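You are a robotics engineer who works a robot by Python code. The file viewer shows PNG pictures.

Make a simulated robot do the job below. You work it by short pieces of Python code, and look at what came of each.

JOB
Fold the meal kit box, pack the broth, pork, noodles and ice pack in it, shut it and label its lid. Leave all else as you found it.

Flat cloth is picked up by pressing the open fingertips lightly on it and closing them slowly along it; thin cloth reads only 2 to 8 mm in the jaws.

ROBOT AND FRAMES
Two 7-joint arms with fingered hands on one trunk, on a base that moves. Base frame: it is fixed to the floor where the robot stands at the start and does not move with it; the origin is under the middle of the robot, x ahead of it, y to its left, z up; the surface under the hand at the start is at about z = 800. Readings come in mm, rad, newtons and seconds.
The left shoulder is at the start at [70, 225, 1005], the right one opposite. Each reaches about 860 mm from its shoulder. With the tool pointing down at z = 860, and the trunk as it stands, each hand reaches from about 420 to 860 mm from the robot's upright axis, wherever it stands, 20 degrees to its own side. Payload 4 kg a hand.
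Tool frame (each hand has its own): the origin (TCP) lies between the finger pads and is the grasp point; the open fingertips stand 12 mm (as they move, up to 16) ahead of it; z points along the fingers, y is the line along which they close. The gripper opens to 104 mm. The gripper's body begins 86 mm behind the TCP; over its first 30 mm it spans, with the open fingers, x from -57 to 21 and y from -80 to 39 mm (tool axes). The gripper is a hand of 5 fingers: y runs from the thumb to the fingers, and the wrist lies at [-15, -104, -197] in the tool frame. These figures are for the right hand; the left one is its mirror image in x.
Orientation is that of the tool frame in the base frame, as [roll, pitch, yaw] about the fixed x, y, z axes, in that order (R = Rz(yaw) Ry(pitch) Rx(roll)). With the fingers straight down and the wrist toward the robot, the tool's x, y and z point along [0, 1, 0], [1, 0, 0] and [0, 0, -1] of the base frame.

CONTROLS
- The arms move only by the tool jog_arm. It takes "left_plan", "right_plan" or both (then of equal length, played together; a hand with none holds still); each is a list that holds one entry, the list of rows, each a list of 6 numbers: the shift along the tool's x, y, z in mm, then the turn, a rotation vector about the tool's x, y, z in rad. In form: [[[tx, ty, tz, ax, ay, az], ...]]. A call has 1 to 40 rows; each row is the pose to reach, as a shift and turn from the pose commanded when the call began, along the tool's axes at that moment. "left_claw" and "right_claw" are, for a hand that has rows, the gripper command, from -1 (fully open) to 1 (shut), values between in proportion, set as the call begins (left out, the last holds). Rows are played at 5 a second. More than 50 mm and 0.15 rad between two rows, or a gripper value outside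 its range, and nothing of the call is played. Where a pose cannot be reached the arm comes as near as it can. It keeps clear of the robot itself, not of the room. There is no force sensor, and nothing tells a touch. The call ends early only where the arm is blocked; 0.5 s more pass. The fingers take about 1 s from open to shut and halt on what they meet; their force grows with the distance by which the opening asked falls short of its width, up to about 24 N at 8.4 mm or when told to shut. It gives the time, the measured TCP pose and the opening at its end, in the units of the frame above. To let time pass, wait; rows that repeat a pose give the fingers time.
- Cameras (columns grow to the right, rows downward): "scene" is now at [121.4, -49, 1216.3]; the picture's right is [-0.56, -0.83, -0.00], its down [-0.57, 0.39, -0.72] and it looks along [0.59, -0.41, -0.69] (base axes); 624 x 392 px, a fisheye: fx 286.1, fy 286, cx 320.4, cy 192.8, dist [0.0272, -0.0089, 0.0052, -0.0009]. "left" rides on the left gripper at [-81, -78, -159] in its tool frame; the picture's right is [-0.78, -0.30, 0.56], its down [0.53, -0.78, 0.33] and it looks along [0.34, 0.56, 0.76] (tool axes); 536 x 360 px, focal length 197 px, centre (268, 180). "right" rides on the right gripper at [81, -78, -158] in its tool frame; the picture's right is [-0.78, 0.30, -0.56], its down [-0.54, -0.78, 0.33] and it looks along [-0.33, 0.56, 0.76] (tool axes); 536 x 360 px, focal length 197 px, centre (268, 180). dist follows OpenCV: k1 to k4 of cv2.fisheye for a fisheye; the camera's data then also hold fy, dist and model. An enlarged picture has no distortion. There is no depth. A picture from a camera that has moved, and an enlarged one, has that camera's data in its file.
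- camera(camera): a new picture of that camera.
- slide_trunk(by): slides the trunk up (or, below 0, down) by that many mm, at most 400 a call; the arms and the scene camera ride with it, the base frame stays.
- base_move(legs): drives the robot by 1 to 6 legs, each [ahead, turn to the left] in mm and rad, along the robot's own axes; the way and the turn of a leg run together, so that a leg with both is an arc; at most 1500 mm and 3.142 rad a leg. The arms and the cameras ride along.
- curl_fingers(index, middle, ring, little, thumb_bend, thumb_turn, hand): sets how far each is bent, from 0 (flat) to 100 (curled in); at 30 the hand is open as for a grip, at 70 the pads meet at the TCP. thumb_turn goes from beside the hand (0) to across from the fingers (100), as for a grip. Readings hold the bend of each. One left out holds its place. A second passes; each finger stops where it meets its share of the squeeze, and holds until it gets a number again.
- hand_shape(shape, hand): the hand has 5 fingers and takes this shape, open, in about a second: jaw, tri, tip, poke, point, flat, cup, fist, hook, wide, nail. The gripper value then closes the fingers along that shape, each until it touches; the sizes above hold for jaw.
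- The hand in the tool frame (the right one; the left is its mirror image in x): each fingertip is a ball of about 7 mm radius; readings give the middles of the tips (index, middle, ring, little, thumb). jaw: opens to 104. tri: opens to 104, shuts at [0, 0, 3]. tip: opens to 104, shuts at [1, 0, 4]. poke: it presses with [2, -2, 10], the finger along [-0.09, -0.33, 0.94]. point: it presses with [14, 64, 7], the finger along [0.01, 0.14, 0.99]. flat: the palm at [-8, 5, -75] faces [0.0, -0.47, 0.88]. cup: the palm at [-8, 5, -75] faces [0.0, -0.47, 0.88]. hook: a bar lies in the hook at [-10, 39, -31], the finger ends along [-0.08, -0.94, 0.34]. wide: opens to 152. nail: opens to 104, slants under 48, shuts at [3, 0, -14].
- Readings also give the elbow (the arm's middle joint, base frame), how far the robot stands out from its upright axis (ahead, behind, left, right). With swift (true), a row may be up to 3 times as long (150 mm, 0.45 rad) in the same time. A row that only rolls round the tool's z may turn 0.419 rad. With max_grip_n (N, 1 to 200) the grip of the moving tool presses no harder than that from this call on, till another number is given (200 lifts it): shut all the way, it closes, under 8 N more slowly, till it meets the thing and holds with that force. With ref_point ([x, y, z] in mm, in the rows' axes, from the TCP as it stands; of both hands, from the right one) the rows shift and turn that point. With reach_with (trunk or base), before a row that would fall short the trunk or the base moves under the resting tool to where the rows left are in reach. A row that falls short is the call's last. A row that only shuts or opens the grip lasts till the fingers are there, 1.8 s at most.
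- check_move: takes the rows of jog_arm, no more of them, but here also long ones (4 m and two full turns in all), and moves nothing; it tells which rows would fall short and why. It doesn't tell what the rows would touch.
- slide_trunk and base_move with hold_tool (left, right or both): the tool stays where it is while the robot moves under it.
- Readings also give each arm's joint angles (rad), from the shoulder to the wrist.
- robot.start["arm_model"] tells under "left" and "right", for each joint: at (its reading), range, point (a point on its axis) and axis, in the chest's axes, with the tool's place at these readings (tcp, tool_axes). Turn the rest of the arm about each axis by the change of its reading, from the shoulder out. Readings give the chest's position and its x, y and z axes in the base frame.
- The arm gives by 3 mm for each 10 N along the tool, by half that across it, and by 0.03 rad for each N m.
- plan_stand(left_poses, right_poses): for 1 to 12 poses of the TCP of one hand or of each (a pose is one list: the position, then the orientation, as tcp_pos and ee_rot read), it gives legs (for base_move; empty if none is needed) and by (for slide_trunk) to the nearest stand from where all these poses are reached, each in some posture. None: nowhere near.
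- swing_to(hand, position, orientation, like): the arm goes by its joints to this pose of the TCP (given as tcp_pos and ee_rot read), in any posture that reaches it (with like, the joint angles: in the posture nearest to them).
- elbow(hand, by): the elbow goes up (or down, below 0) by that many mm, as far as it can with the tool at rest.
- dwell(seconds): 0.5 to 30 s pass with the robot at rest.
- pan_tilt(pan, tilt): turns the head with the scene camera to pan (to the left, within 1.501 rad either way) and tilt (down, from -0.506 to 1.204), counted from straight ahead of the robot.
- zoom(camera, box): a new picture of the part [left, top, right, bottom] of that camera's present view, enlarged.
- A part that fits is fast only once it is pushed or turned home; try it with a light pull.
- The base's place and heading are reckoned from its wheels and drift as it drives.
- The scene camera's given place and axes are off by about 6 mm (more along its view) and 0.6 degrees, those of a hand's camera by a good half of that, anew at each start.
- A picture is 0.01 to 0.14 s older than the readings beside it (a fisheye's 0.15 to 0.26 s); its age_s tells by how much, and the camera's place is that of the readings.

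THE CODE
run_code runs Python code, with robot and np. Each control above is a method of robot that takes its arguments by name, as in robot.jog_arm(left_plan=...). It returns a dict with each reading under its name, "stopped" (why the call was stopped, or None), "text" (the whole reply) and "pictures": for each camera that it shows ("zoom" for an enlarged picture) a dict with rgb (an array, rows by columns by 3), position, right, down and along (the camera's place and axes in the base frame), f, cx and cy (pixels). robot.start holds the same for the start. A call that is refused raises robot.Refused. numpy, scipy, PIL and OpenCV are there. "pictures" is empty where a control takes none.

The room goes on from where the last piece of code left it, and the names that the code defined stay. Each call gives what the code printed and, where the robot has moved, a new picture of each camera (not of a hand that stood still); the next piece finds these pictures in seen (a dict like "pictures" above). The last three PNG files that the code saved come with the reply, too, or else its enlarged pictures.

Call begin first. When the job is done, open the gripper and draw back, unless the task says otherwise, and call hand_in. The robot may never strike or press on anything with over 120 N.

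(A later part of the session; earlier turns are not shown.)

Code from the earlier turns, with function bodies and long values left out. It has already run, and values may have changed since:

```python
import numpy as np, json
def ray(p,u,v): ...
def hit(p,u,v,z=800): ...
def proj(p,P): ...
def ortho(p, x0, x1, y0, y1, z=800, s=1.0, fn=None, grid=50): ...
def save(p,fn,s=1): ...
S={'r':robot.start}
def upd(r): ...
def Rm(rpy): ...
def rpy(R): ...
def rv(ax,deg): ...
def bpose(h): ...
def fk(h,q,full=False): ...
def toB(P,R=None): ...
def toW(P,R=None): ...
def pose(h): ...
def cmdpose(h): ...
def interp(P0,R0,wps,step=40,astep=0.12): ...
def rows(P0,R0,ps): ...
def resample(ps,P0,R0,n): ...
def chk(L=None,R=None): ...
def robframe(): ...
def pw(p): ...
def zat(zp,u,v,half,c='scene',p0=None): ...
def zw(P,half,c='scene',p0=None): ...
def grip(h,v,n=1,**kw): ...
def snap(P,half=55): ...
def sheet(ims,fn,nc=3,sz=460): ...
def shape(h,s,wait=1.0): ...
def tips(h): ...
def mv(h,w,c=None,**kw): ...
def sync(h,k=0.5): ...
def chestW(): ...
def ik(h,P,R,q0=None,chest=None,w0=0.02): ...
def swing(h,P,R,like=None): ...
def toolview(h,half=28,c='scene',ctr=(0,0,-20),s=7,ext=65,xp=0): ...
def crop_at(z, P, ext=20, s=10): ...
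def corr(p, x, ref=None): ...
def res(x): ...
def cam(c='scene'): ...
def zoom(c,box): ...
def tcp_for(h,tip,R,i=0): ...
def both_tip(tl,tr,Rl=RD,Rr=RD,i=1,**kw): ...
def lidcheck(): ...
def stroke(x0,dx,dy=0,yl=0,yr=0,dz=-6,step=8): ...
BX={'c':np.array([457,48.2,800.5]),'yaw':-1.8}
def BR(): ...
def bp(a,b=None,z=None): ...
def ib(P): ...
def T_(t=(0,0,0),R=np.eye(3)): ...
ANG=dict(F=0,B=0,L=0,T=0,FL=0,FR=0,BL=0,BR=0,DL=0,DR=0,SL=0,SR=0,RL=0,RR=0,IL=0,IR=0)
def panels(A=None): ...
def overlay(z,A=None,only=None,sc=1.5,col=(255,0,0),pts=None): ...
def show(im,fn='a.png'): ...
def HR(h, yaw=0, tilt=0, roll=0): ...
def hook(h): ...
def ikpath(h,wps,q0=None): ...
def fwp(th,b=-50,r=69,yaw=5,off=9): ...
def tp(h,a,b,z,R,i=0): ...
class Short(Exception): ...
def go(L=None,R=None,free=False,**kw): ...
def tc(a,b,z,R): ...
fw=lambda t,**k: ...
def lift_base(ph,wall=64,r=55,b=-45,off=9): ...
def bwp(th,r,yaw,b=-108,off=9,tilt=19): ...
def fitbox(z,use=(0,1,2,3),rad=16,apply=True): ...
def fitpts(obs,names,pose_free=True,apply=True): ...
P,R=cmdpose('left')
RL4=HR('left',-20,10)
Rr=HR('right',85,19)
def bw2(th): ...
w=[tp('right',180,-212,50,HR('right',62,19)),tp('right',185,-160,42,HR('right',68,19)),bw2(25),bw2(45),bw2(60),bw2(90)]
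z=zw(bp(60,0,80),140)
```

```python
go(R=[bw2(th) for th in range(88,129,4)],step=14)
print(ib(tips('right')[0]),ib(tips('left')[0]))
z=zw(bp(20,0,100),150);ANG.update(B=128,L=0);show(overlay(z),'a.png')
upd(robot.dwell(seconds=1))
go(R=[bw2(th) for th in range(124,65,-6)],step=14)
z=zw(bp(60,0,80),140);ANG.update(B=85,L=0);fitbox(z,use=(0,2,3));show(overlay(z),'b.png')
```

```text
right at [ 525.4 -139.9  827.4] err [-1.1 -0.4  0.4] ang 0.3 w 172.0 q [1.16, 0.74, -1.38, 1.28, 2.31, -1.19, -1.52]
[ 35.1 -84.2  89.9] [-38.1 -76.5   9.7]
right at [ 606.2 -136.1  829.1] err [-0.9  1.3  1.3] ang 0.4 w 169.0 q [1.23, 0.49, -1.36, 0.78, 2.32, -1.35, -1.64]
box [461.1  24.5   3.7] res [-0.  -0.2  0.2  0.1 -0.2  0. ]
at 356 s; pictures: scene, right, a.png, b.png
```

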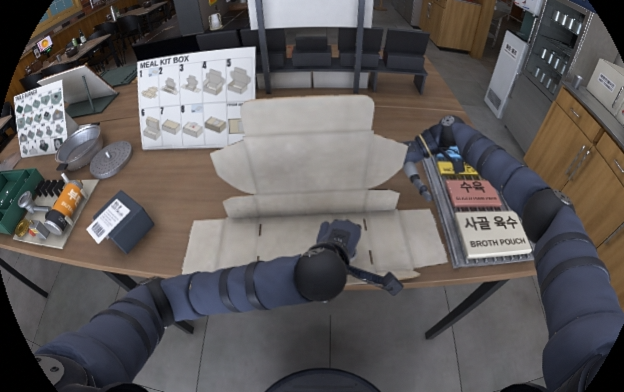

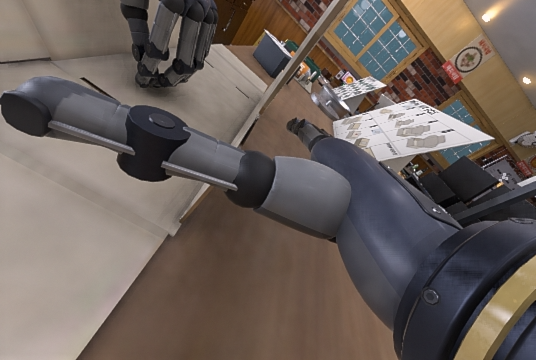

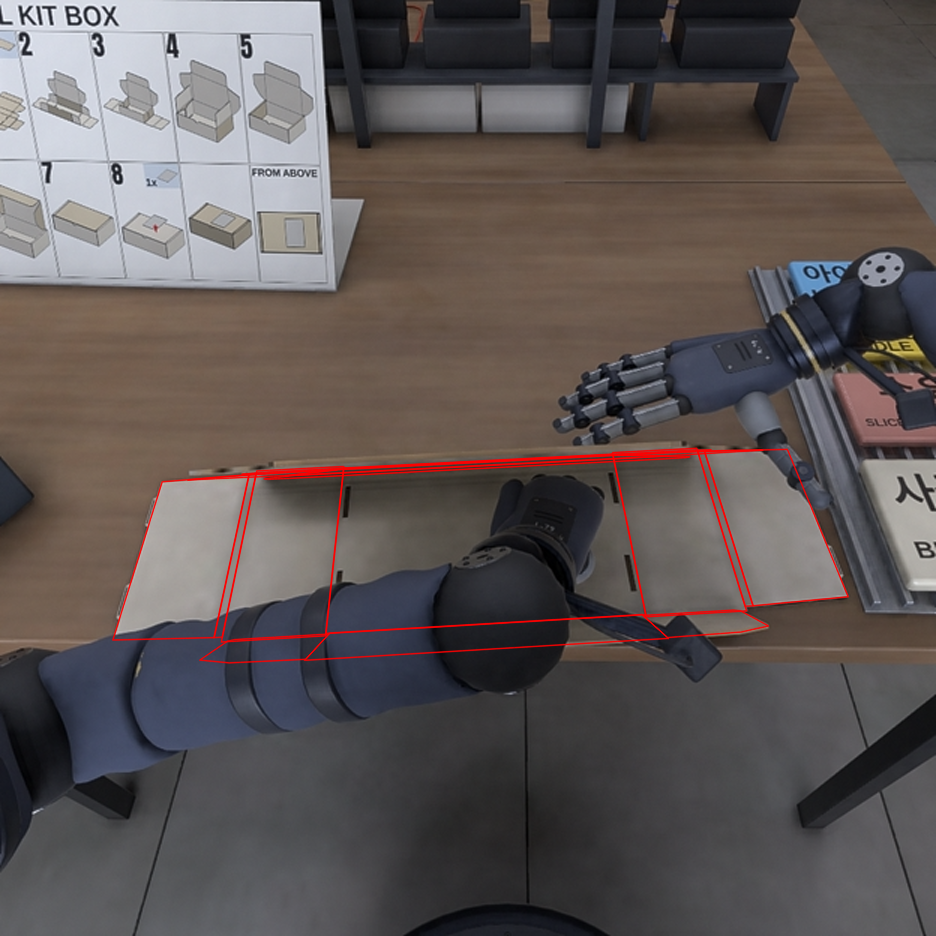

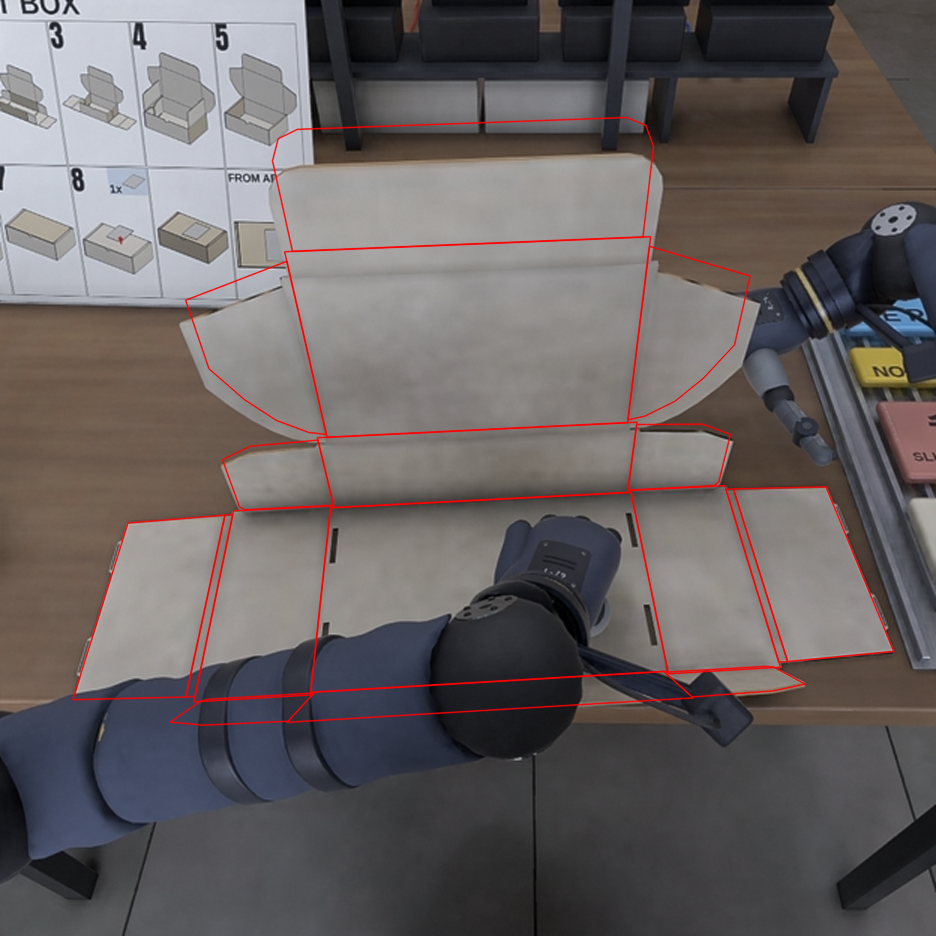

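```python
ANG.update(B=89)
Rr=HR('right',80,19)
go(R=[tp('right',125,-215,95,Rr),tp('right',60,-240,170,HR('right',60,10)),tp('right',0,-230,200,HR('right',30,5))],free=True)
go(L=tc(-40,-70,28,RL4),step=8)
go(L=[tc(-20,0,60,RL4),tc(-10,60,130,HR('left',-50,0))],free=True)
r=upd(robot.base_move(legs=[[-95,0]]));CMD={'left':None,'right':None}
print(toW(np.r_[r['robot x, y, heading'][:2],0]))
RL6=HR('left',-62,0)
go(L=[tc(10,35,130,RL6),tc(10,35,30,RL6)],free=True)
z=zw(bp(40,0,80),130);fitbox(z,use=(0,1,2,3));show(overlay(z),'a.png')
def fw2(th,r=68,b=-35,off=9):
    t=np.radians(th);u=np.array([-np.cos(t),0,np.sin(t)]);n=np.array([-np.sin(t),0,-np.cos(t)])
    return tp('right',*(np.array([-82,b,0])+r*u+off*n),HR('right',15,np.interp(th,[50,130],[12,0])),1)
ikpath('right',[fw2(45,off=25),fw2(90),fw2(130)])
```

```text
right at [ 402.2 -267.6  965.3] err [-1.1 -1.2 -1.3] ang 0.2 w 169.0 q [1.41, 1.58, -1.36, 2.38, 1.42, -0.89, 0.27]
left at [423.5 -48.7 829. ] err [-2.1 -0.8  0.5] ang 0.1 w 0.0 q [0.7, 0.27, -1.25, 2.11, 0.05, -1.62, 1.06]
left at [446.9  82.4 929.9] err [-0.3 -1.3 -0.6] ang 0.1 w 0.0 q [0.96, 0.72, -0.89, 2.2, 1.05, -1.42, 0.41]
[-105.6    1.2    0. ]
left at [470.1  59.2 832. ] err [ 1.3 -0.9  1.5] ang 0.2 w 0.0 q [0.94, 0.51, -0.97, 1.58, 1.13, -1.16, -0.19]
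slot 0 not found [[107, 199]]
box [461.7  24.6   3.7] res [ 0.1 -0.3  0.   0.2 -0.1  0.1]
[219.0, -42.0, 790.0] [0.61, 0.65, -1.57, 2.48, -0.21, -1.59, 1.3] e 0.0 0.0 elb [124.0, -406.0, 911.0] wr [88.0, -102.0, 961.0]
[272.0, -39.0, 838.0] [0.8, 0.6, -1.34, 2.44, 0.24, -1.64, 1.2] e 0.0 0.0 elb [172.0, -393.0, 942.0] wr [159.0, -93.0, 1023.0]
[315.0, -37.0, 839.0] [0.87, 0.56, -1.24, 2.27, 0.47, -1.6, 1.11] e 0.0 0.0 elb [192.0, -384.0, 956.0] wr [221.0, -85.0, 1036.0]
at 366 s; pictures: scene, right, left, a.png
```

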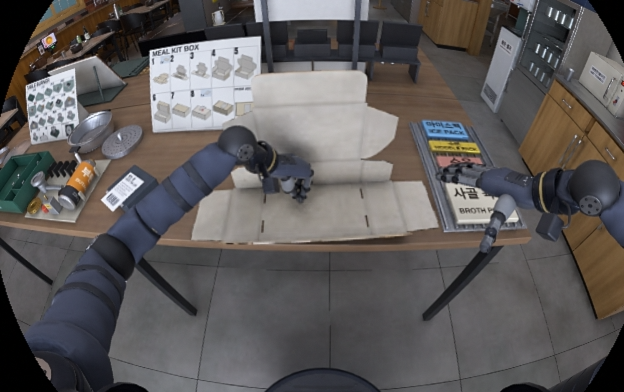

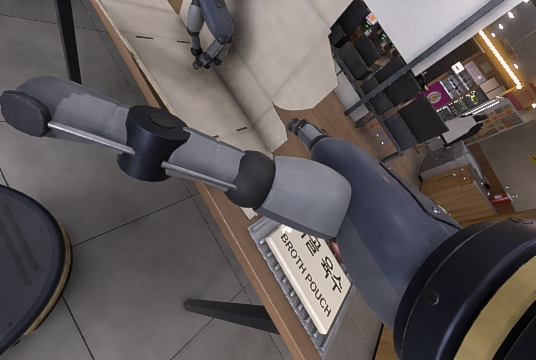

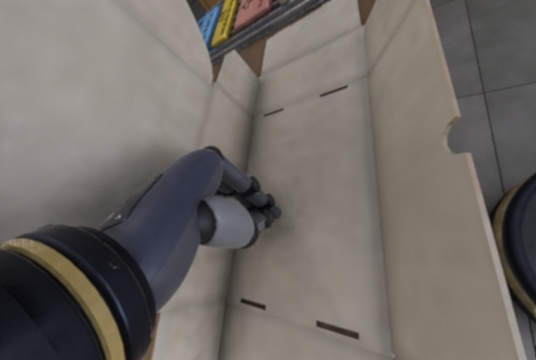

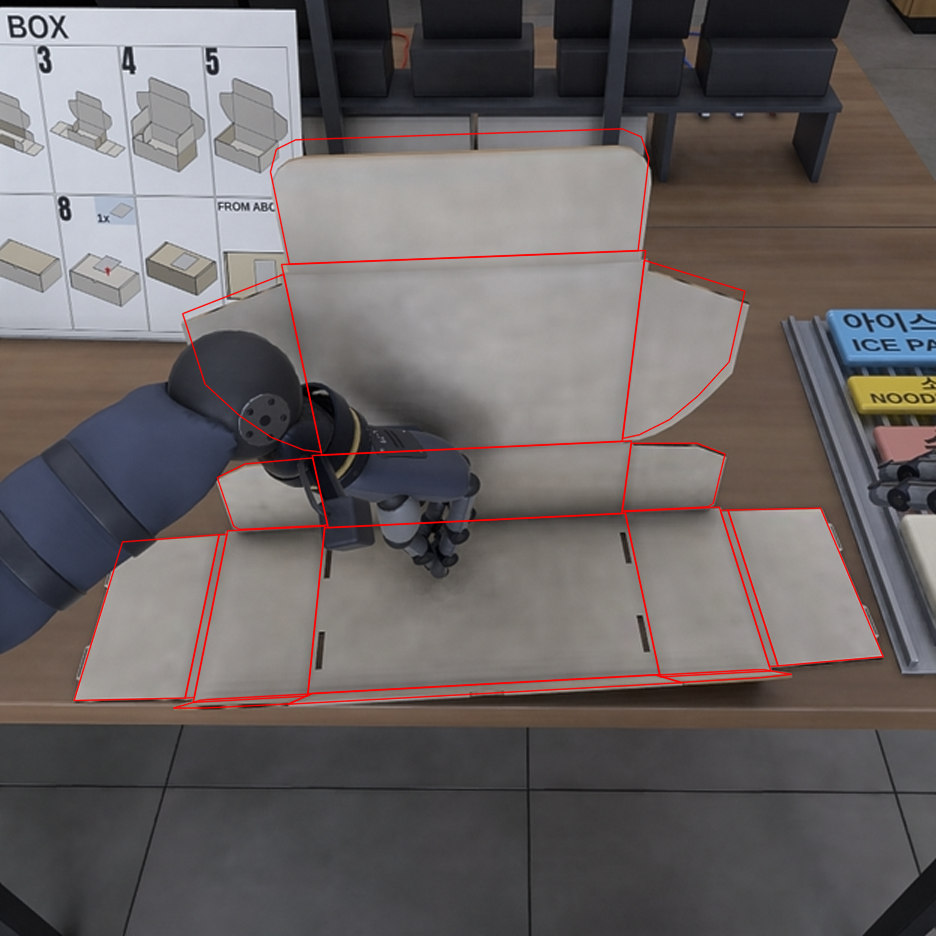

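```python
r=upd(robot.slide_trunk(by=70,hold_tool='both'));CMD={'left':None,'right':None}
go(L=tc(10,30,26,RL6),free=True)
go(L=tc(10,30,7,RL6),step=6)
P,R=fw2(45,off=25)
w=[(P+[60,-120,140],R),(P+[0,-20,60],R),(P,R)]
chk(R=w+[fw2(90),fw2(130)])
go(R=w,free=True)
go(R=[fw2(th) for th in range(48,129,4)],step=14)
print(ib(tips('right')[1]),ib(tips('left')[0]))
z=zw(bp(0,0,60),110);ANG.update(F=126);show(overlay(z),'a.png')
upd(robot.dwell(seconds=1))
go(R=[fw2(th) for th in range(124,60,-6)],step=14)
z=zw(bp(0,0,60),110);ANG.update(F=90);fitbox(z,use=(0,2));show(overlay(z),'b.png')
```

```text
left at [468.6  54.9 827. ] err [-1.2 -0.2  0.5] ang 0.3 w 0.0 q [0.84, 0.47, -1.02, 1.47, 1.08, -1.01, -0.26]
left at [470.4  55.  813.9] err [ 0.6 -0.1  6.4] ang 0.8 w 0.0 q [0.82, 0.46, -1.02, 1.44, 1.07, -0.98, -0.29]
right hand would fall short: row 1, 2, 3 (row 1: joint 4 at its end (1 is at the shoulder); short by 58.0 mm and 0.14 rad; another posture of the arm reaches the last pose; with reach_with the robot looks for a place from which the rows are in reach)
right fingertips at the last pose, as now bent (base frame): [[994.0, -93.0, 863.0], [971.0, -100.0, 858.0], [949.0, -90.0, 862.0], [929.0, -68.0, 874.0], [1097.0, 46.0, 929.0]]
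right at [ 291.3 -214.7  945. ] err [  72.5 -172.9  155. ] ang 8.5 w 169.0 q [1.18, 1.44, -1.54, 2.51, 0.63, -0.82, 0.93]
TEXT: ['right hand out of reach, approached as far as the arm can: row 2 (row 2: joint 4 at its end (1 is at the shoulder); short by 18.0 mm and 0.052 rad)']
Traceback (most recent call last):
  File "code53", line 8, in <module>
    go(R=w,free=True)
    ~~^^^^^^^^^^^^^^^
  File "code35", line 10, in go
    raise Short()
Short
at 370 s; pictures: scene, right, left
```

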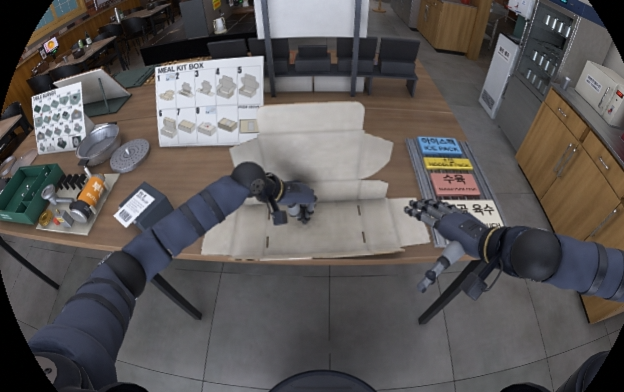

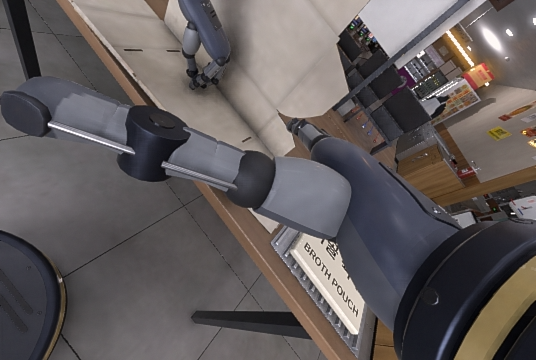

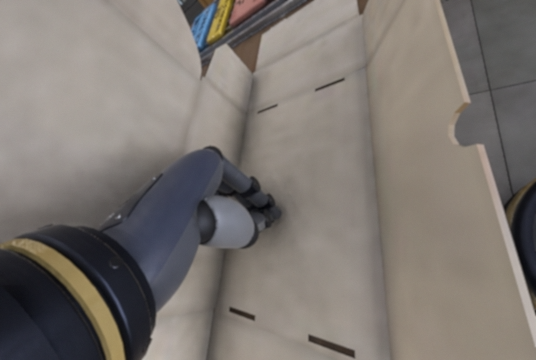

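```python
def ok(L=None,R=None):
    a={}
    for h,w in (('left',L),('right',R)):
        if w is None: continue
        if isinstance(w,tuple): w=[w]
        if len(w)>40: w=w[1::2]
        a={h+'_plan':[rows(*cmdpose(h),w)]}
        t=robot.check_move(**a)['text'].split('\n')[0]
        if 'every row' not in t: print(t);return False
    return True
def sgo(L=None,R=None,**kw):
    if not ok(L,R): raise Short()
    return go(L=L,R=R,**kw)
P,R=fw2(45,off=25)
w=[([285,-215,850],R),([235,-205,815],R),([212,-190,790],R),(P,R)]
for x in w: print(ib(np.array(x[0])+np.array(S['r']['right_fingertips'])@R.T)[:4].round().tolist())
print(ok(R=w+[fw2(90),fw2(130)]))
```

```text
[[-110.0, -193.0, 94.0], [-93.0, -212.0, 90.0], [-97.0, -237.0, 93.0], [-113.0, -263.0, 100.0]]
[[-159.0, -180.0, 59.0], [-142.0, -199.0, 55.0], [-146.0, -224.0, 58.0], [-162.0, -249.0, 65.0]]
[[-181.0, -163.0, 34.0], [-164.0, -182.0, 30.0], [-168.0, -207.0, 33.0], [-184.0, -233.0, 40.0]]
[[-165.0, -16.0, 34.0], [-148.0, -35.0, 30.0], [-151.0, -60.0, 33.0], [-168.0, -86.0, 40.0]]
True
at 370 s; pictures: scene
```

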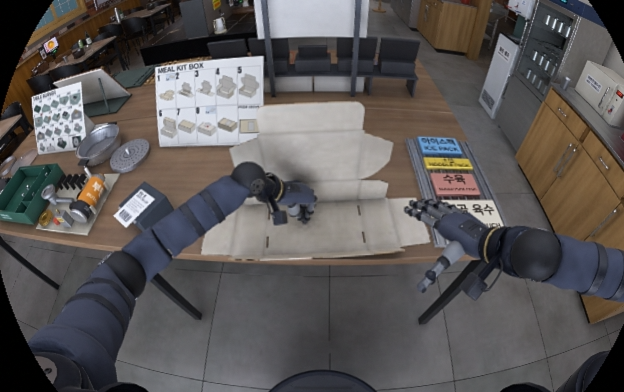

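```python
go(R=w,free=True,step=25)
go(R=[fw2(th) for th in range(48,129,4)],step=14)
print(ib(tips('right')[1]),ib(tips('left')[0]))
z=zw(bp(0,0,60),110);ANG.update(F=126);show(overlay(z),'a.png')
upd(robot.dwell(seconds=1))
go(R=[fw2(th) for th in range(124,60,-6)],step=14)
z=zw(bp(0,0,60),110);ANG.update(F=90);fitbox(z,use=(0,2));show(overlay(z),'b.png')
```

```text
right at [221.5 -39.  791.8] err [2.6 2.8 1.8] ang 0.4 w 169.0 q [0.61, 0.65, -1.71, 2.29, -0.32, -1.43, 1.45]
right at [313.  -37.1 844.3] err [-0.2  0.2  4.5] ang 0.6 w 169.0 q [0.87, 0.6, -1.46, 2.18, 0.32, -1.4, 1.22]
[-49.4 -35.7  62.3] [ 6.5 24.4 10.7]
right at [245.  -39.2 820.5] err [-0.9  1.9  1.3] ang 0.3 w 169.0 q [0.69, 0.65, -1.63, 2.33, -0.15, -1.45, 1.38]
box [463.6  23.4   5.4] res [ 0.  -0.3 -0.   0.3]
at 382 s; pictures: scene, right, a.png, b.png
```

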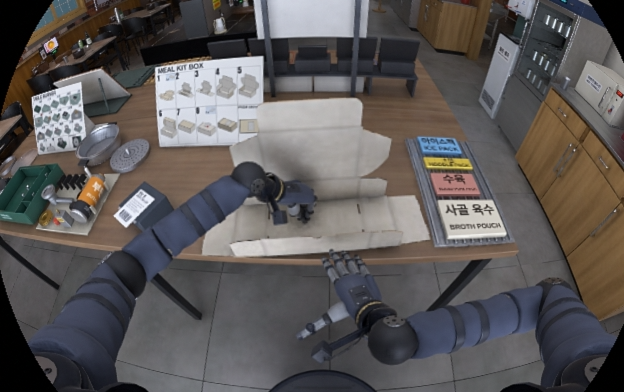

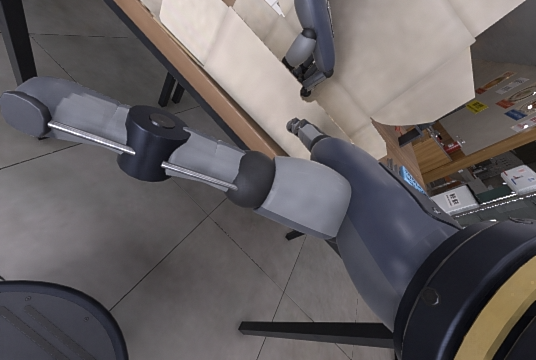

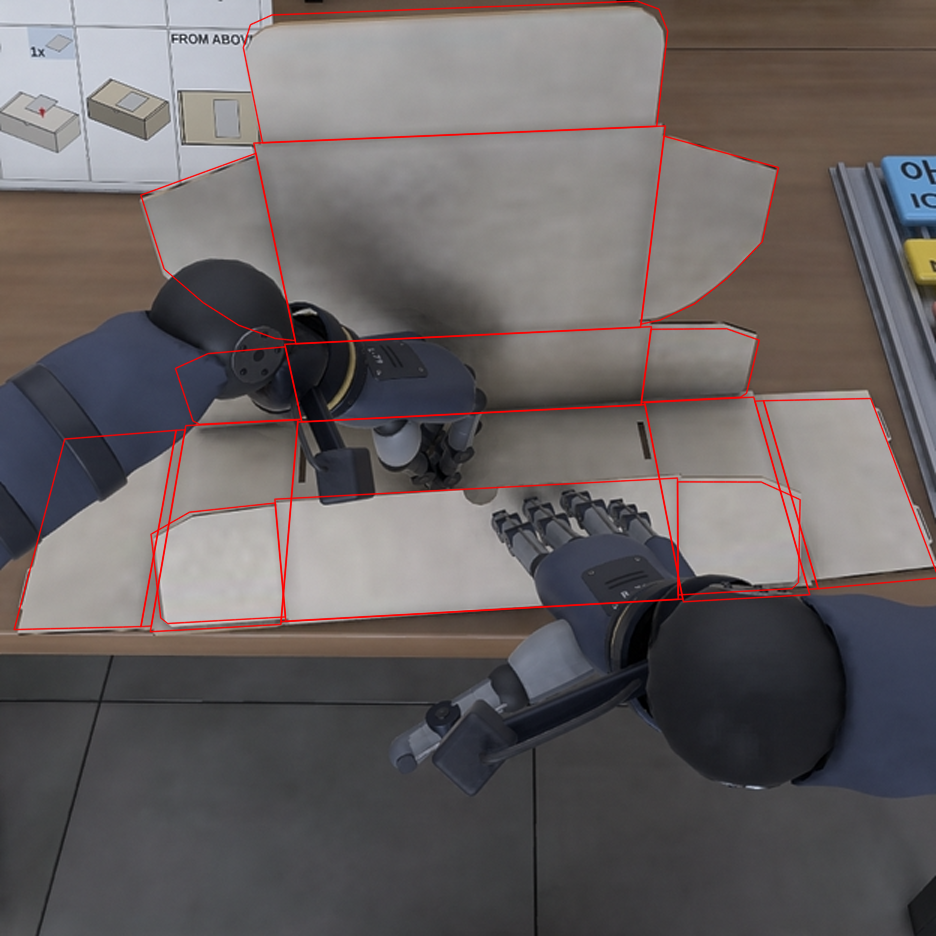

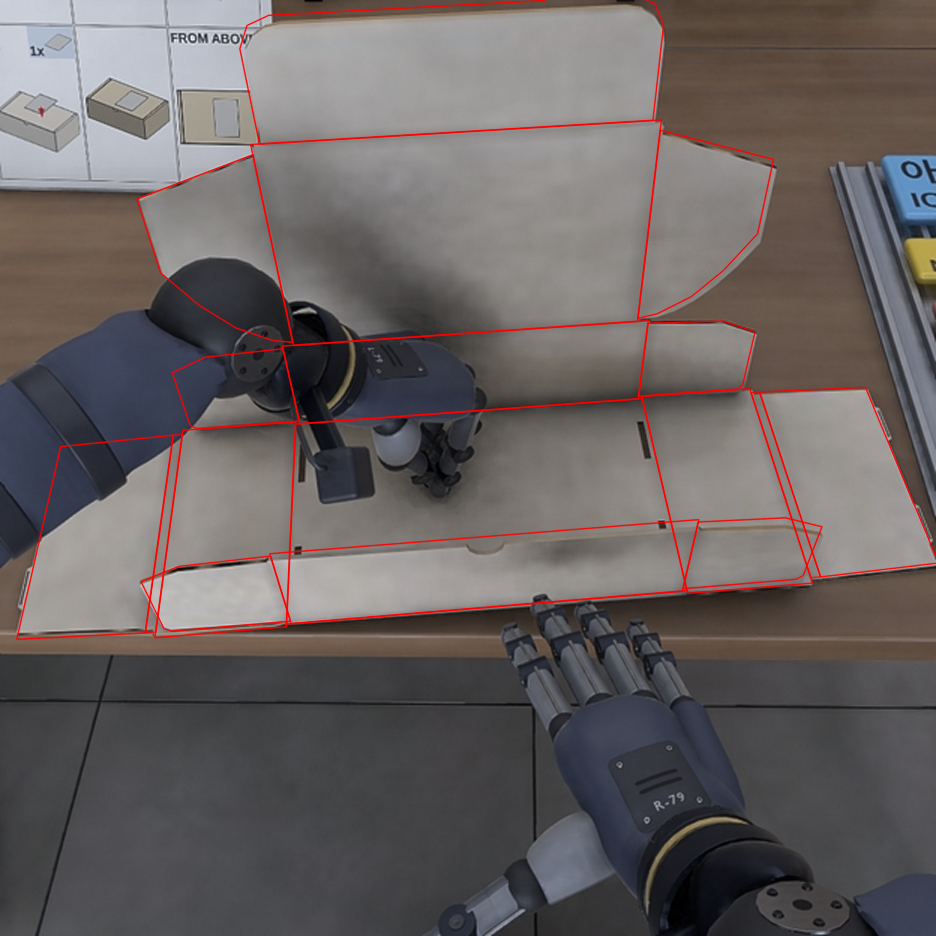

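```python
ANG.update(F=88)
P,R=cmdpose('right')
sgo(R=[(P+[-15,-150,-10],R),([280,-260,870],HR('right',30,10)),([330,-290,900],HR('right',40,8))],free=True)
def pointer(h):
    shape(h,'point',2.0)
    upd(robot.curl_fingers(index=0,hand=h));r=upd(robot.dwell(seconds=2));print(r[h+'_fingertips'],r[h+'_bend'])
pointer('right')
RL7=HR('left',-85,0)
go(L=tc(10,30,30,RL6),step=8)
sgo(L=tc(-5,35,40,RL7),free=True)
grip('left',-1,8)
go(L=tc(-5,35,24,RL7),free=True)
go(L=tc(-5,35,6,RL7),step=6);print(ib(tips('left')))
def ear(h,end,ph,r=57,zz=52,off=9,tilt=8):
    s=1 if h=='left' else -1;e=-1 if end=='F' else 1;f=np.radians(ph)
    u=np.array([-e*np.sin(f),s*np.cos(f),0]);n=np.array([e*np.cos(f),s*np.sin(f),0])
    yaw=np.interp(ph,[0,120],[45,88]) if end=='F' else np.interp(ph,[0,60,120],[90,88,75])
    return tp(h,*(np.array([e*82,s*125.5,zz])+r*u+off*n),HR(h,-s*yaw,tilt),0)
ikpath('right',[ear('right','F',0,off=25),ear('right','F',60),ear('right','F',122),ear('right','B',0,r=100,off=20),ear('right','B',0,off=20),ear('right','B',60),ear('right','B',122)])
z=zw(bp(0,0,60),110);fitbox(z,use=(0,2));show(overlay(z),'b.png')
```

```text
right at [ 328.5 -289.6  902.5] err [-1.5  0.4  2.5] ang 0.5 w 169.0 q [1.09, 1.51, -1.51, 2.11, 1.56, -0.46, -0.31]
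[[12.2, 95.9, -23.7], [-9.3, -7.3, -56.8], [-25.3, -10.0, -62.4], [-36.7, -9.2, -66.4], [18.0, 31.0, -26.9]] [0.0, 100.0, 100.0, 100.0, 98.0, 87.0]
left at [470.1  55.1 831.3] err [-0.6  0.9  0.8] ang 0.4 w 0.0 q [0.84, 0.47, -1.02, 1.48, 1.08, -1.02, -0.26]
left at [453.8  57.4 840.4] err [-1.5 -0.4 -0.1] ang 0.4 w 0.0 q [0.9, 0.46, -1.01, 1.4, 1.36, -1.14, -0.74]
left at [456.3  58.3 824.8] err [1.  0.5 0.3] ang 0.3 w 100.9 q [0.88, 0.45, -1.02, 1.35, 1.36, -1.12, -0.77]
left at [456.6  56.8 813.2] err [ 1.3 -1.   6.7] ang 1.1 w 100.1 q [0.85, 0.44, -1.01, 1.33, 1.36, -1.08, -0.8]
[[ -4.6 -20.2   9.7]
 [ 12.1 -23.   10.8]
 [ 29.1 -23.1  13. ]
 [ 43.6 -18.3  31.7]
 [ -9.4  94.8  10.4]]
[325.0, -247.0, 816.0] [0.95, 1.31, -1.58, 1.99, 1.36, -0.31, -0.27] e 0.0 0.0 elb [50.0, -536.0, 1147.0] wr [254.0, -357.0, 996.0]
[425.0, -232.0, 816.0] [0.91, 0.97, -1.27, 1.47, 1.97, -0.81, -1.16] e 0.0 0.0 elb [129.0, -484.0, 1090.0] wr [399.0, -361.0, 996.0]
[462.0, -173.0, 816.0] [1.03, 0.65, -1.28, 1.1, 2.02, -1.15, -1.48] e 0.0 0.0 elb [203.0, -408.0, 1074.0] wr [485.0, -302.0, 996.0]
[607.0, -282.0, 816.0] [1.24, 0.32, -1.35, 0.12, 2.15, -1.36, -2.02] e 38.7 12.2 elb [269.0, -307.0, 1110.0] wr [555.0, -386.0, 1018.0]
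[603.0, -239.0, 816.0] [1.24, 0.26, -1.35, 0.12, 2.15, -1.35, -1.98] e 32.6 10.2 elb [273.0, -289.0, 1108.0] wr [563.0, -351.0, 1015.0]
[534.0, -225.0, 816.0] [1.21, 0.27, -1.34, 0.13, 2.17, -1.48, -1.95] e 0.3 0.1 elb [269.0, -291.0, 1099.0] wr [556.0, -354.0, 997.0]
[499.0, -169.0, 816.0] [1.1, 0.64, -1.4, 1.05, 2.1, -0.96, -1.35] e 0.0 0.0 elb [213.0, -404.0, 1087.0] wr [492.0, -300.0, 996.0]
box [464.3  23.7   4.9] res [ 0.  -0.2 -0.   0.2]
at 399 s; pictures: scene, right, left, b.png
```

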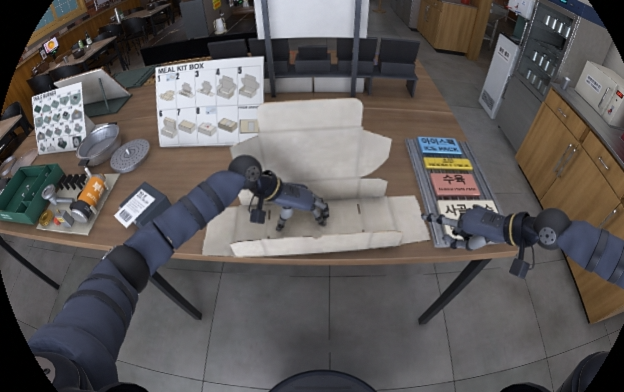

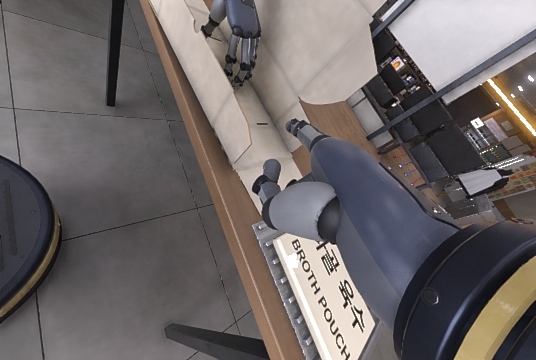

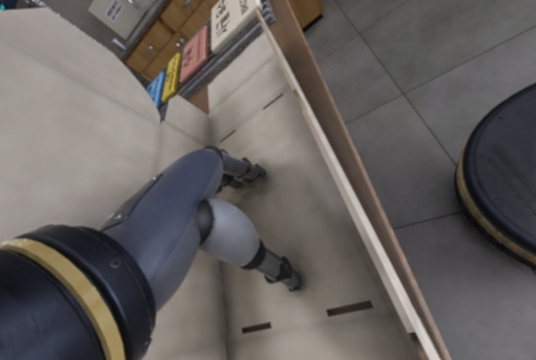

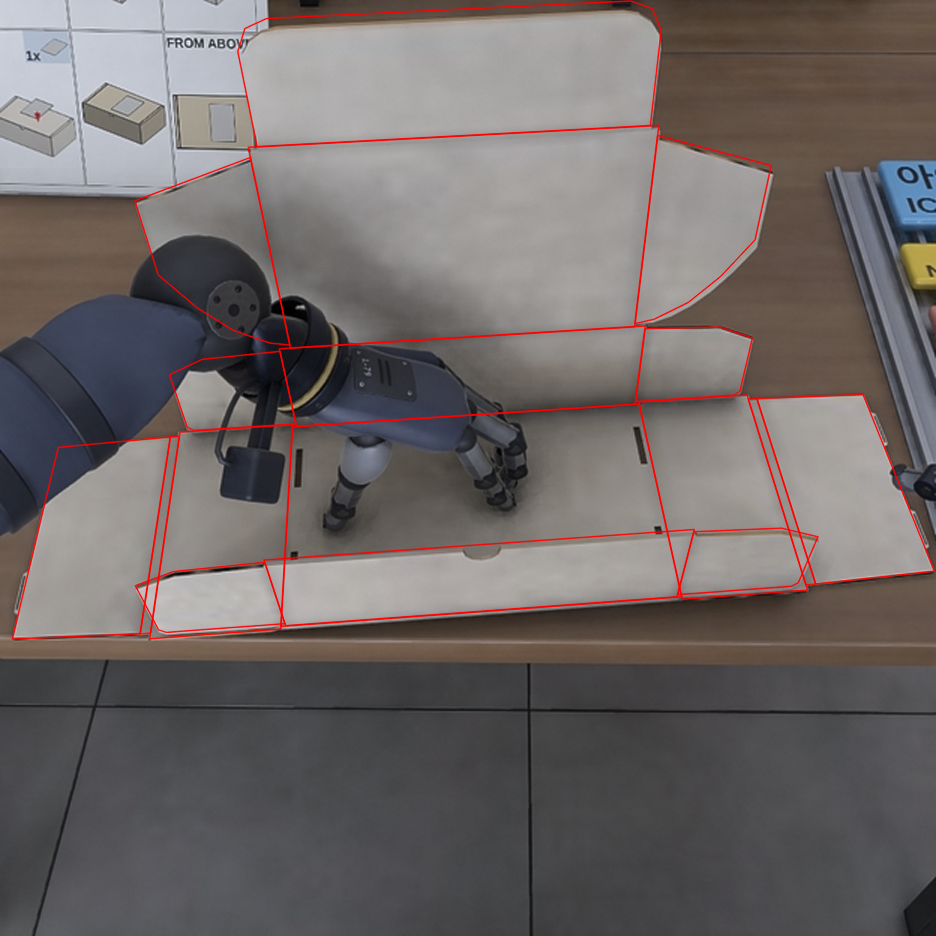

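```python
print(ib(tips('right')))
R=HR('right',45,8)
sgo(R=[tp('right',-115,-225,110,R),tp('right',-112,-200,60,R),ear('right','F',0,off=22)],free=True,step=25)
sgo(R=[ear('right','F',ph) for ph in range(2,123,6)],step=14)
print(ib(tips('right')[0]))
z=zw(bp(-30,-120,40),50);ANG.update(FR=120);show(overlay(z),'a.png')
go(R=[ear('right','F',ph) for ph in range(116,55,-10)],step=14)
z=zw(bp(-30,-120,40),50);ANG.update(FR=85);show(overlay(z),'b.png')
```

```text
[[ -99.7 -230.8  139.6]
 [-167.4 -316.3  157.5]
 [-159.7 -330.7  162.7]
 [-152.2 -339.3  166.7]
 [-152.9 -268.1  133.5]]
right at [ 325.8 -245.1  815.8] err [-0.6 -0.2  0.1] ang 0.3 w 50.7 q [1.06, 1.31, -1.72, 2.0, 1.28, -0.28, -0.16]
right at [ 462.1 -173.7  815.8] err [ 1.1 -1.5  0.1] ang 0.4 w 53.3 q [1.12, 0.67, -1.44, 1.1, 2.16, -1.08, -1.52]
[ -27.2 -102.8   57.1]
right at [ 418.1 -236.7  812.5] err [ 1.  -1.   1.1] ang 0.3 w 51.0 q [1.04, 1.01, -1.48, 1.51, 2.08, -0.7, -1.18]
at 411 s; pictures: scene, right, left, a.png, b.png
```

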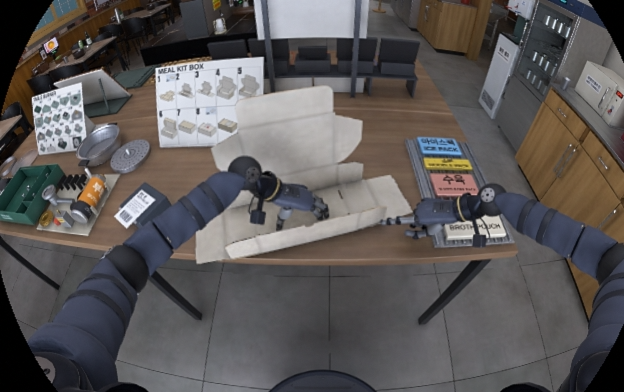

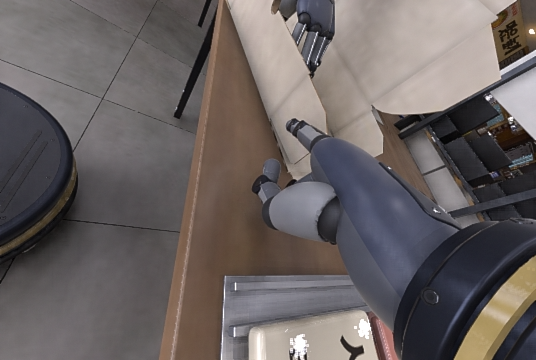

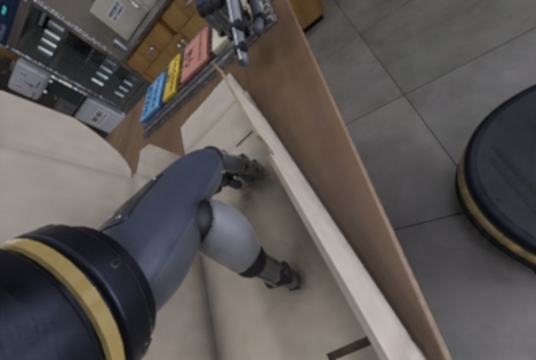

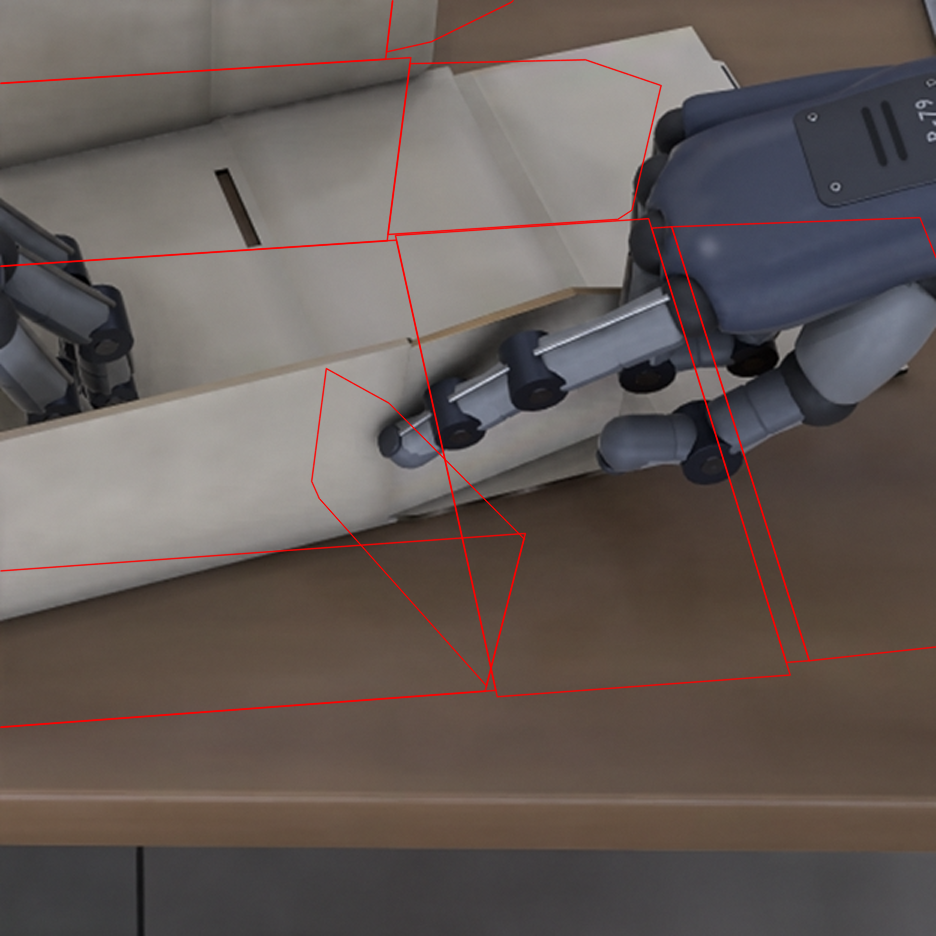

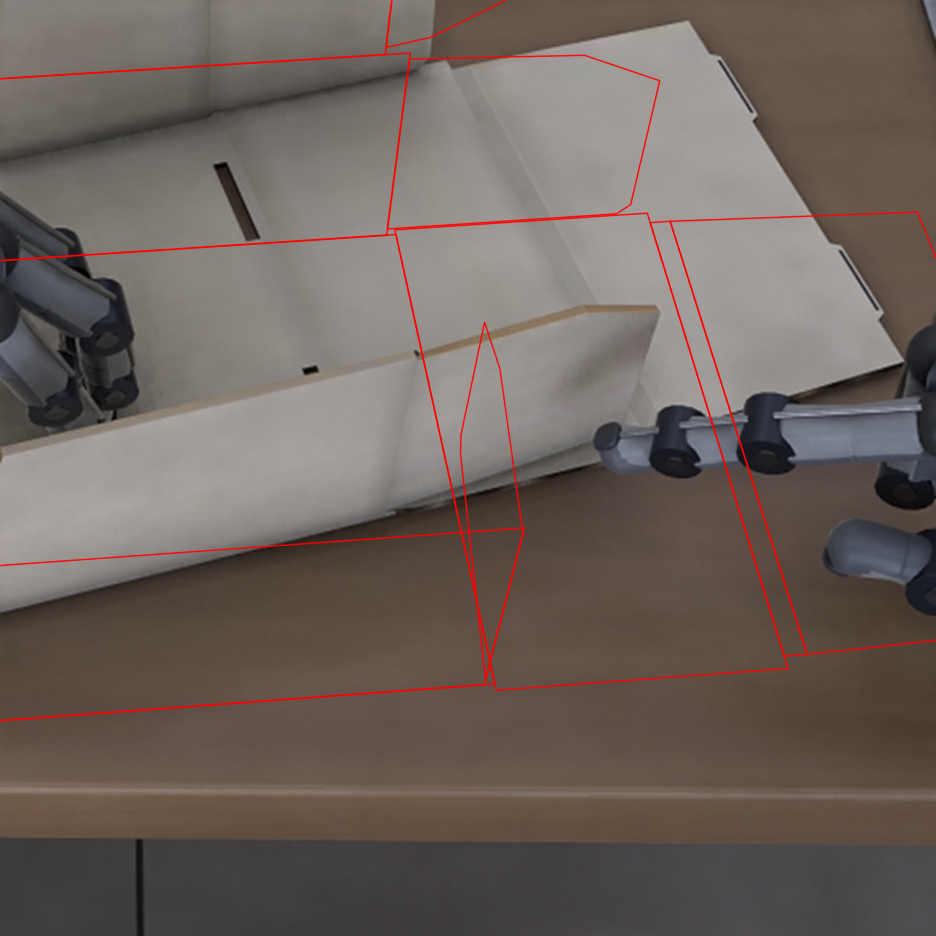

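```python
P,R=cmdpose('right')
go(R=(P+[-20,-50,50],R),free=True)
z=zw(bp(20,0,60),130);ANG.update(FR=8);BX['yaw']=17;BX['c'][:2]=[483,26];show(overlay(z),'a.png')
```

```text
right at [ 397.4 -286.2  862.1] err [ 0.2 -0.5  0.7] ang 0.4 w 51.0 q [1.06, 1.18, -1.42, 1.6, 2.13, -0.8, -1.2]
at 415 s; pictures: scene, right, a.png
```

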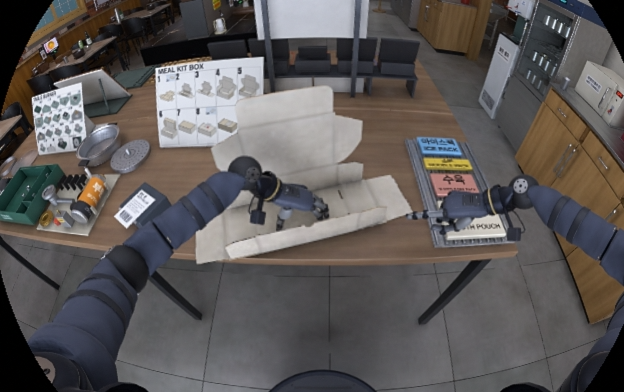

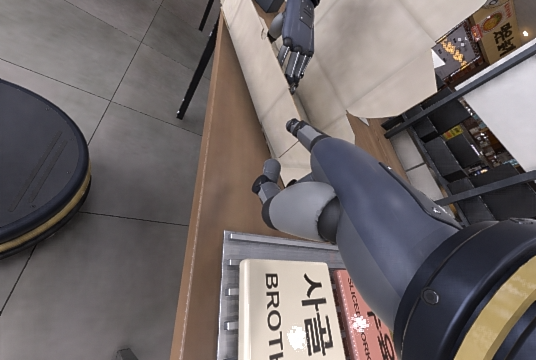

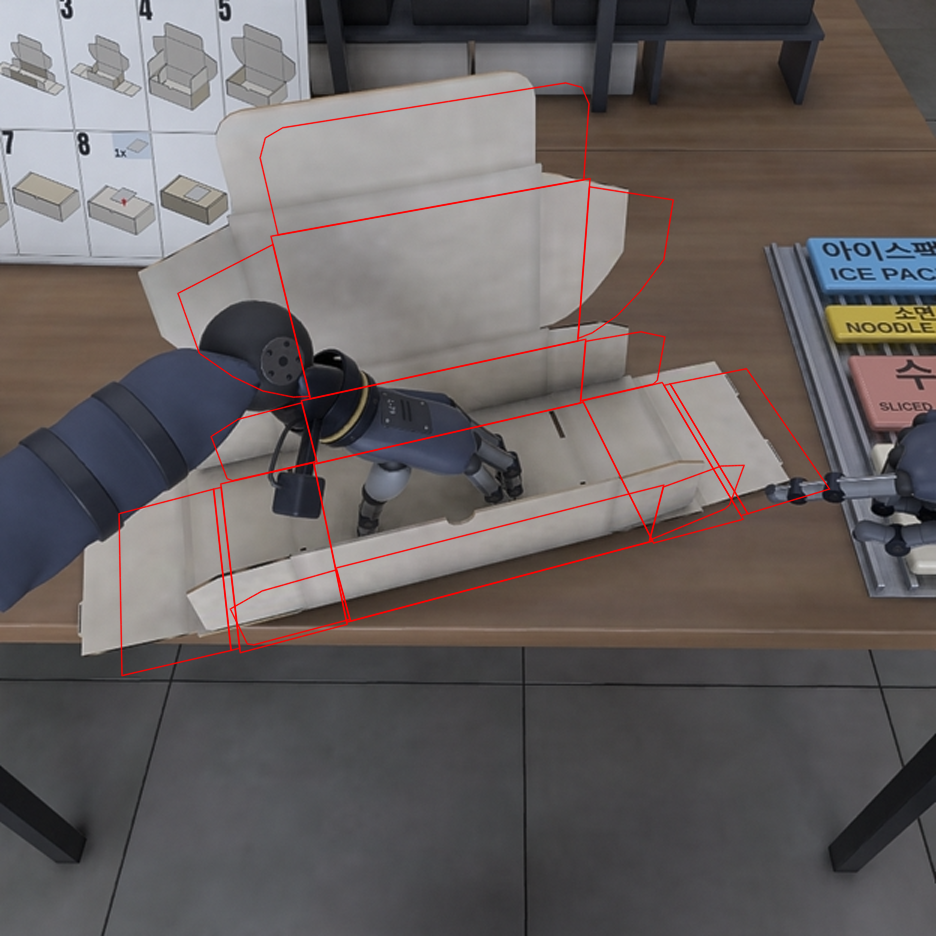

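```python
fitpts([(z,1.5,'base',(44,-122.5),(558,424)),(z,1.5,'IL',(-77,80),(82,654)),(z,1.5,'IR',(77,-80),(714,362)),
 (z,1.5,'L',(163,118),(229,216)),(z,1.5,'L',(163,-118),(541,164)),(z,1.5,'F',(-81.5,0),(459,515)),(z,1.5,'FR',(-63,-78),(704,461)),(z,1.5,'FL',(-63,78),(187,592))],['B','F','FR'])
show(overlay(z),'a.png');print(ib(tips('left')))
```

```text
pose [495.3  58.6  16.1] {'B': 86.6, 'F': 86.0, 'FR': 5.7} res [-1.2 -0.4 -0.3  0.4  0.   0.4 -0.7 -0.4  1.9 -0.6  1.2 -0.5  0.  -0.  -0.8  0.2]
[[-48.5 -51.    9.7]
 [-32.  -51.4   9.9]
 [-16.  -54.2  12.7]
 [ -1.1 -51.4  32.2]
 [-32.4  66.6  10.4]]
at 415 s; pictures: a.png
```

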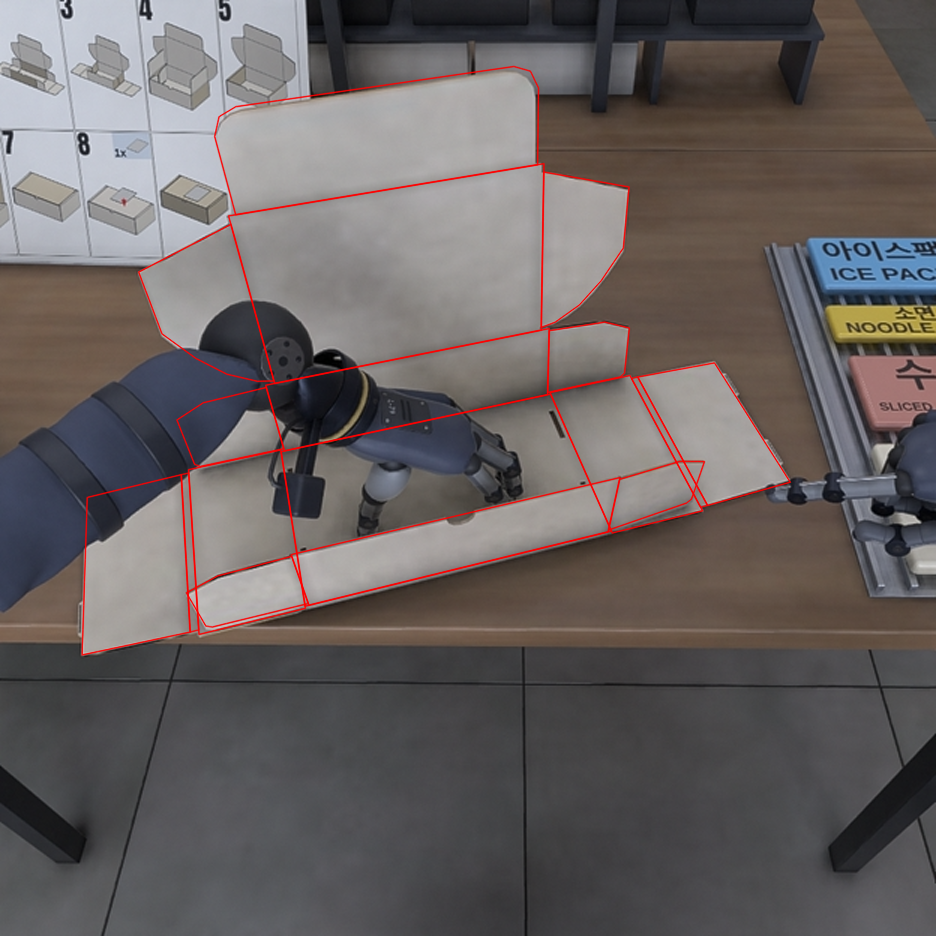

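```python
P,R=cmdpose('left')
go(L=(P+[0,0,25],R),step=10,free=True)
grip('left',0.1,5)
R0=HR('left',0,0)
sgo(L=[(P+[-15,0,110],R),tc(-86,-50,125,R0)],free=True)
go(L=tc(-85,-50,50,R0),step=20,free=True)
print(ib(tips('left')))
r=grip('left',1,6,max_grip_n=20);print(r['left_grip_width'],ib(tips('left')))
def movebox(h,c,yaw,step=15):
    P,R=cmdpose(h);l=ib(P);Rl=BR().T@R;c0=BX['c'].copy();y0=BX['yaw'];w=[]
    n=int(max(np.linalg.norm(np.array(c)-c0[:2])/step,abs(yaw-y0)/2.0,1))+1
    for i in range(1,n+1):
        BX['c'][:2]=c0[:2]+(np.array(c)-c0[:2])*i/n;BX['yaw']=y0+(yaw-y0)*i/n;w.append((bp(l),BR()@Rl))
    try: sgo(**{('L' if h=='left' else 'R'):w},step=50)
    except Short:
        BX['c']=c0;BX['yaw']=y0;raise
movebox('left',[418,40],0)
z=zw(bp(20,0,60),130);fitbox(z,use=(0,2),rad=22);show(overlay(z),'a.png')
```

```text
left at [455.7  55.9 832.6] err [ 0.4 -1.9  1.1] ang 0.2 w 95.3 q [0.89, 0.45, -1.02, 1.37, 1.36, -1.12, -0.75]
left at [425.8 -12.2 926.1] err [-0.8  1.1  0.6] ang 0.2 w 47.0 q [0.9, 0.12, -1.08, 1.74, 0.22, -1.9, 1.32]
left at [426.5 -12.8 850. ] err [-1.   0.2 -0.5] ang 0.2 w 47.0 q [0.8, 0.14, -1.16, 1.64, 0.15, -1.73, 1.37]
[[ -55.3  -55.5   45.7]
 [ -55.6  -38.2   45.1]
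 [ -54.8  -21.4   49.7]
 [ -52.9   -6.8   61.5]
 [-117.   -49.1   46.1]]
0.1 [[-82.1 -56.3  46.9]
 [-82.9 -38.3  45.6]
 [-84.7 -22.9  49. ]
 [-83.1  -7.7  61.6]
 [-95.2 -50.3  47.2]]
left at [332.5 -10.2 851.7] err [-0.1 -0.4  1.4] ang 0.2 w 0.1 q [0.71, 0.29, -1.26, 2.0, 0.15, -1.75, 1.3]
slot 0 not found [[176, 51], [16, 89]]
slot 2 not found [[7, 35]]
at 431 s; pictures: scene, left, a.png
```

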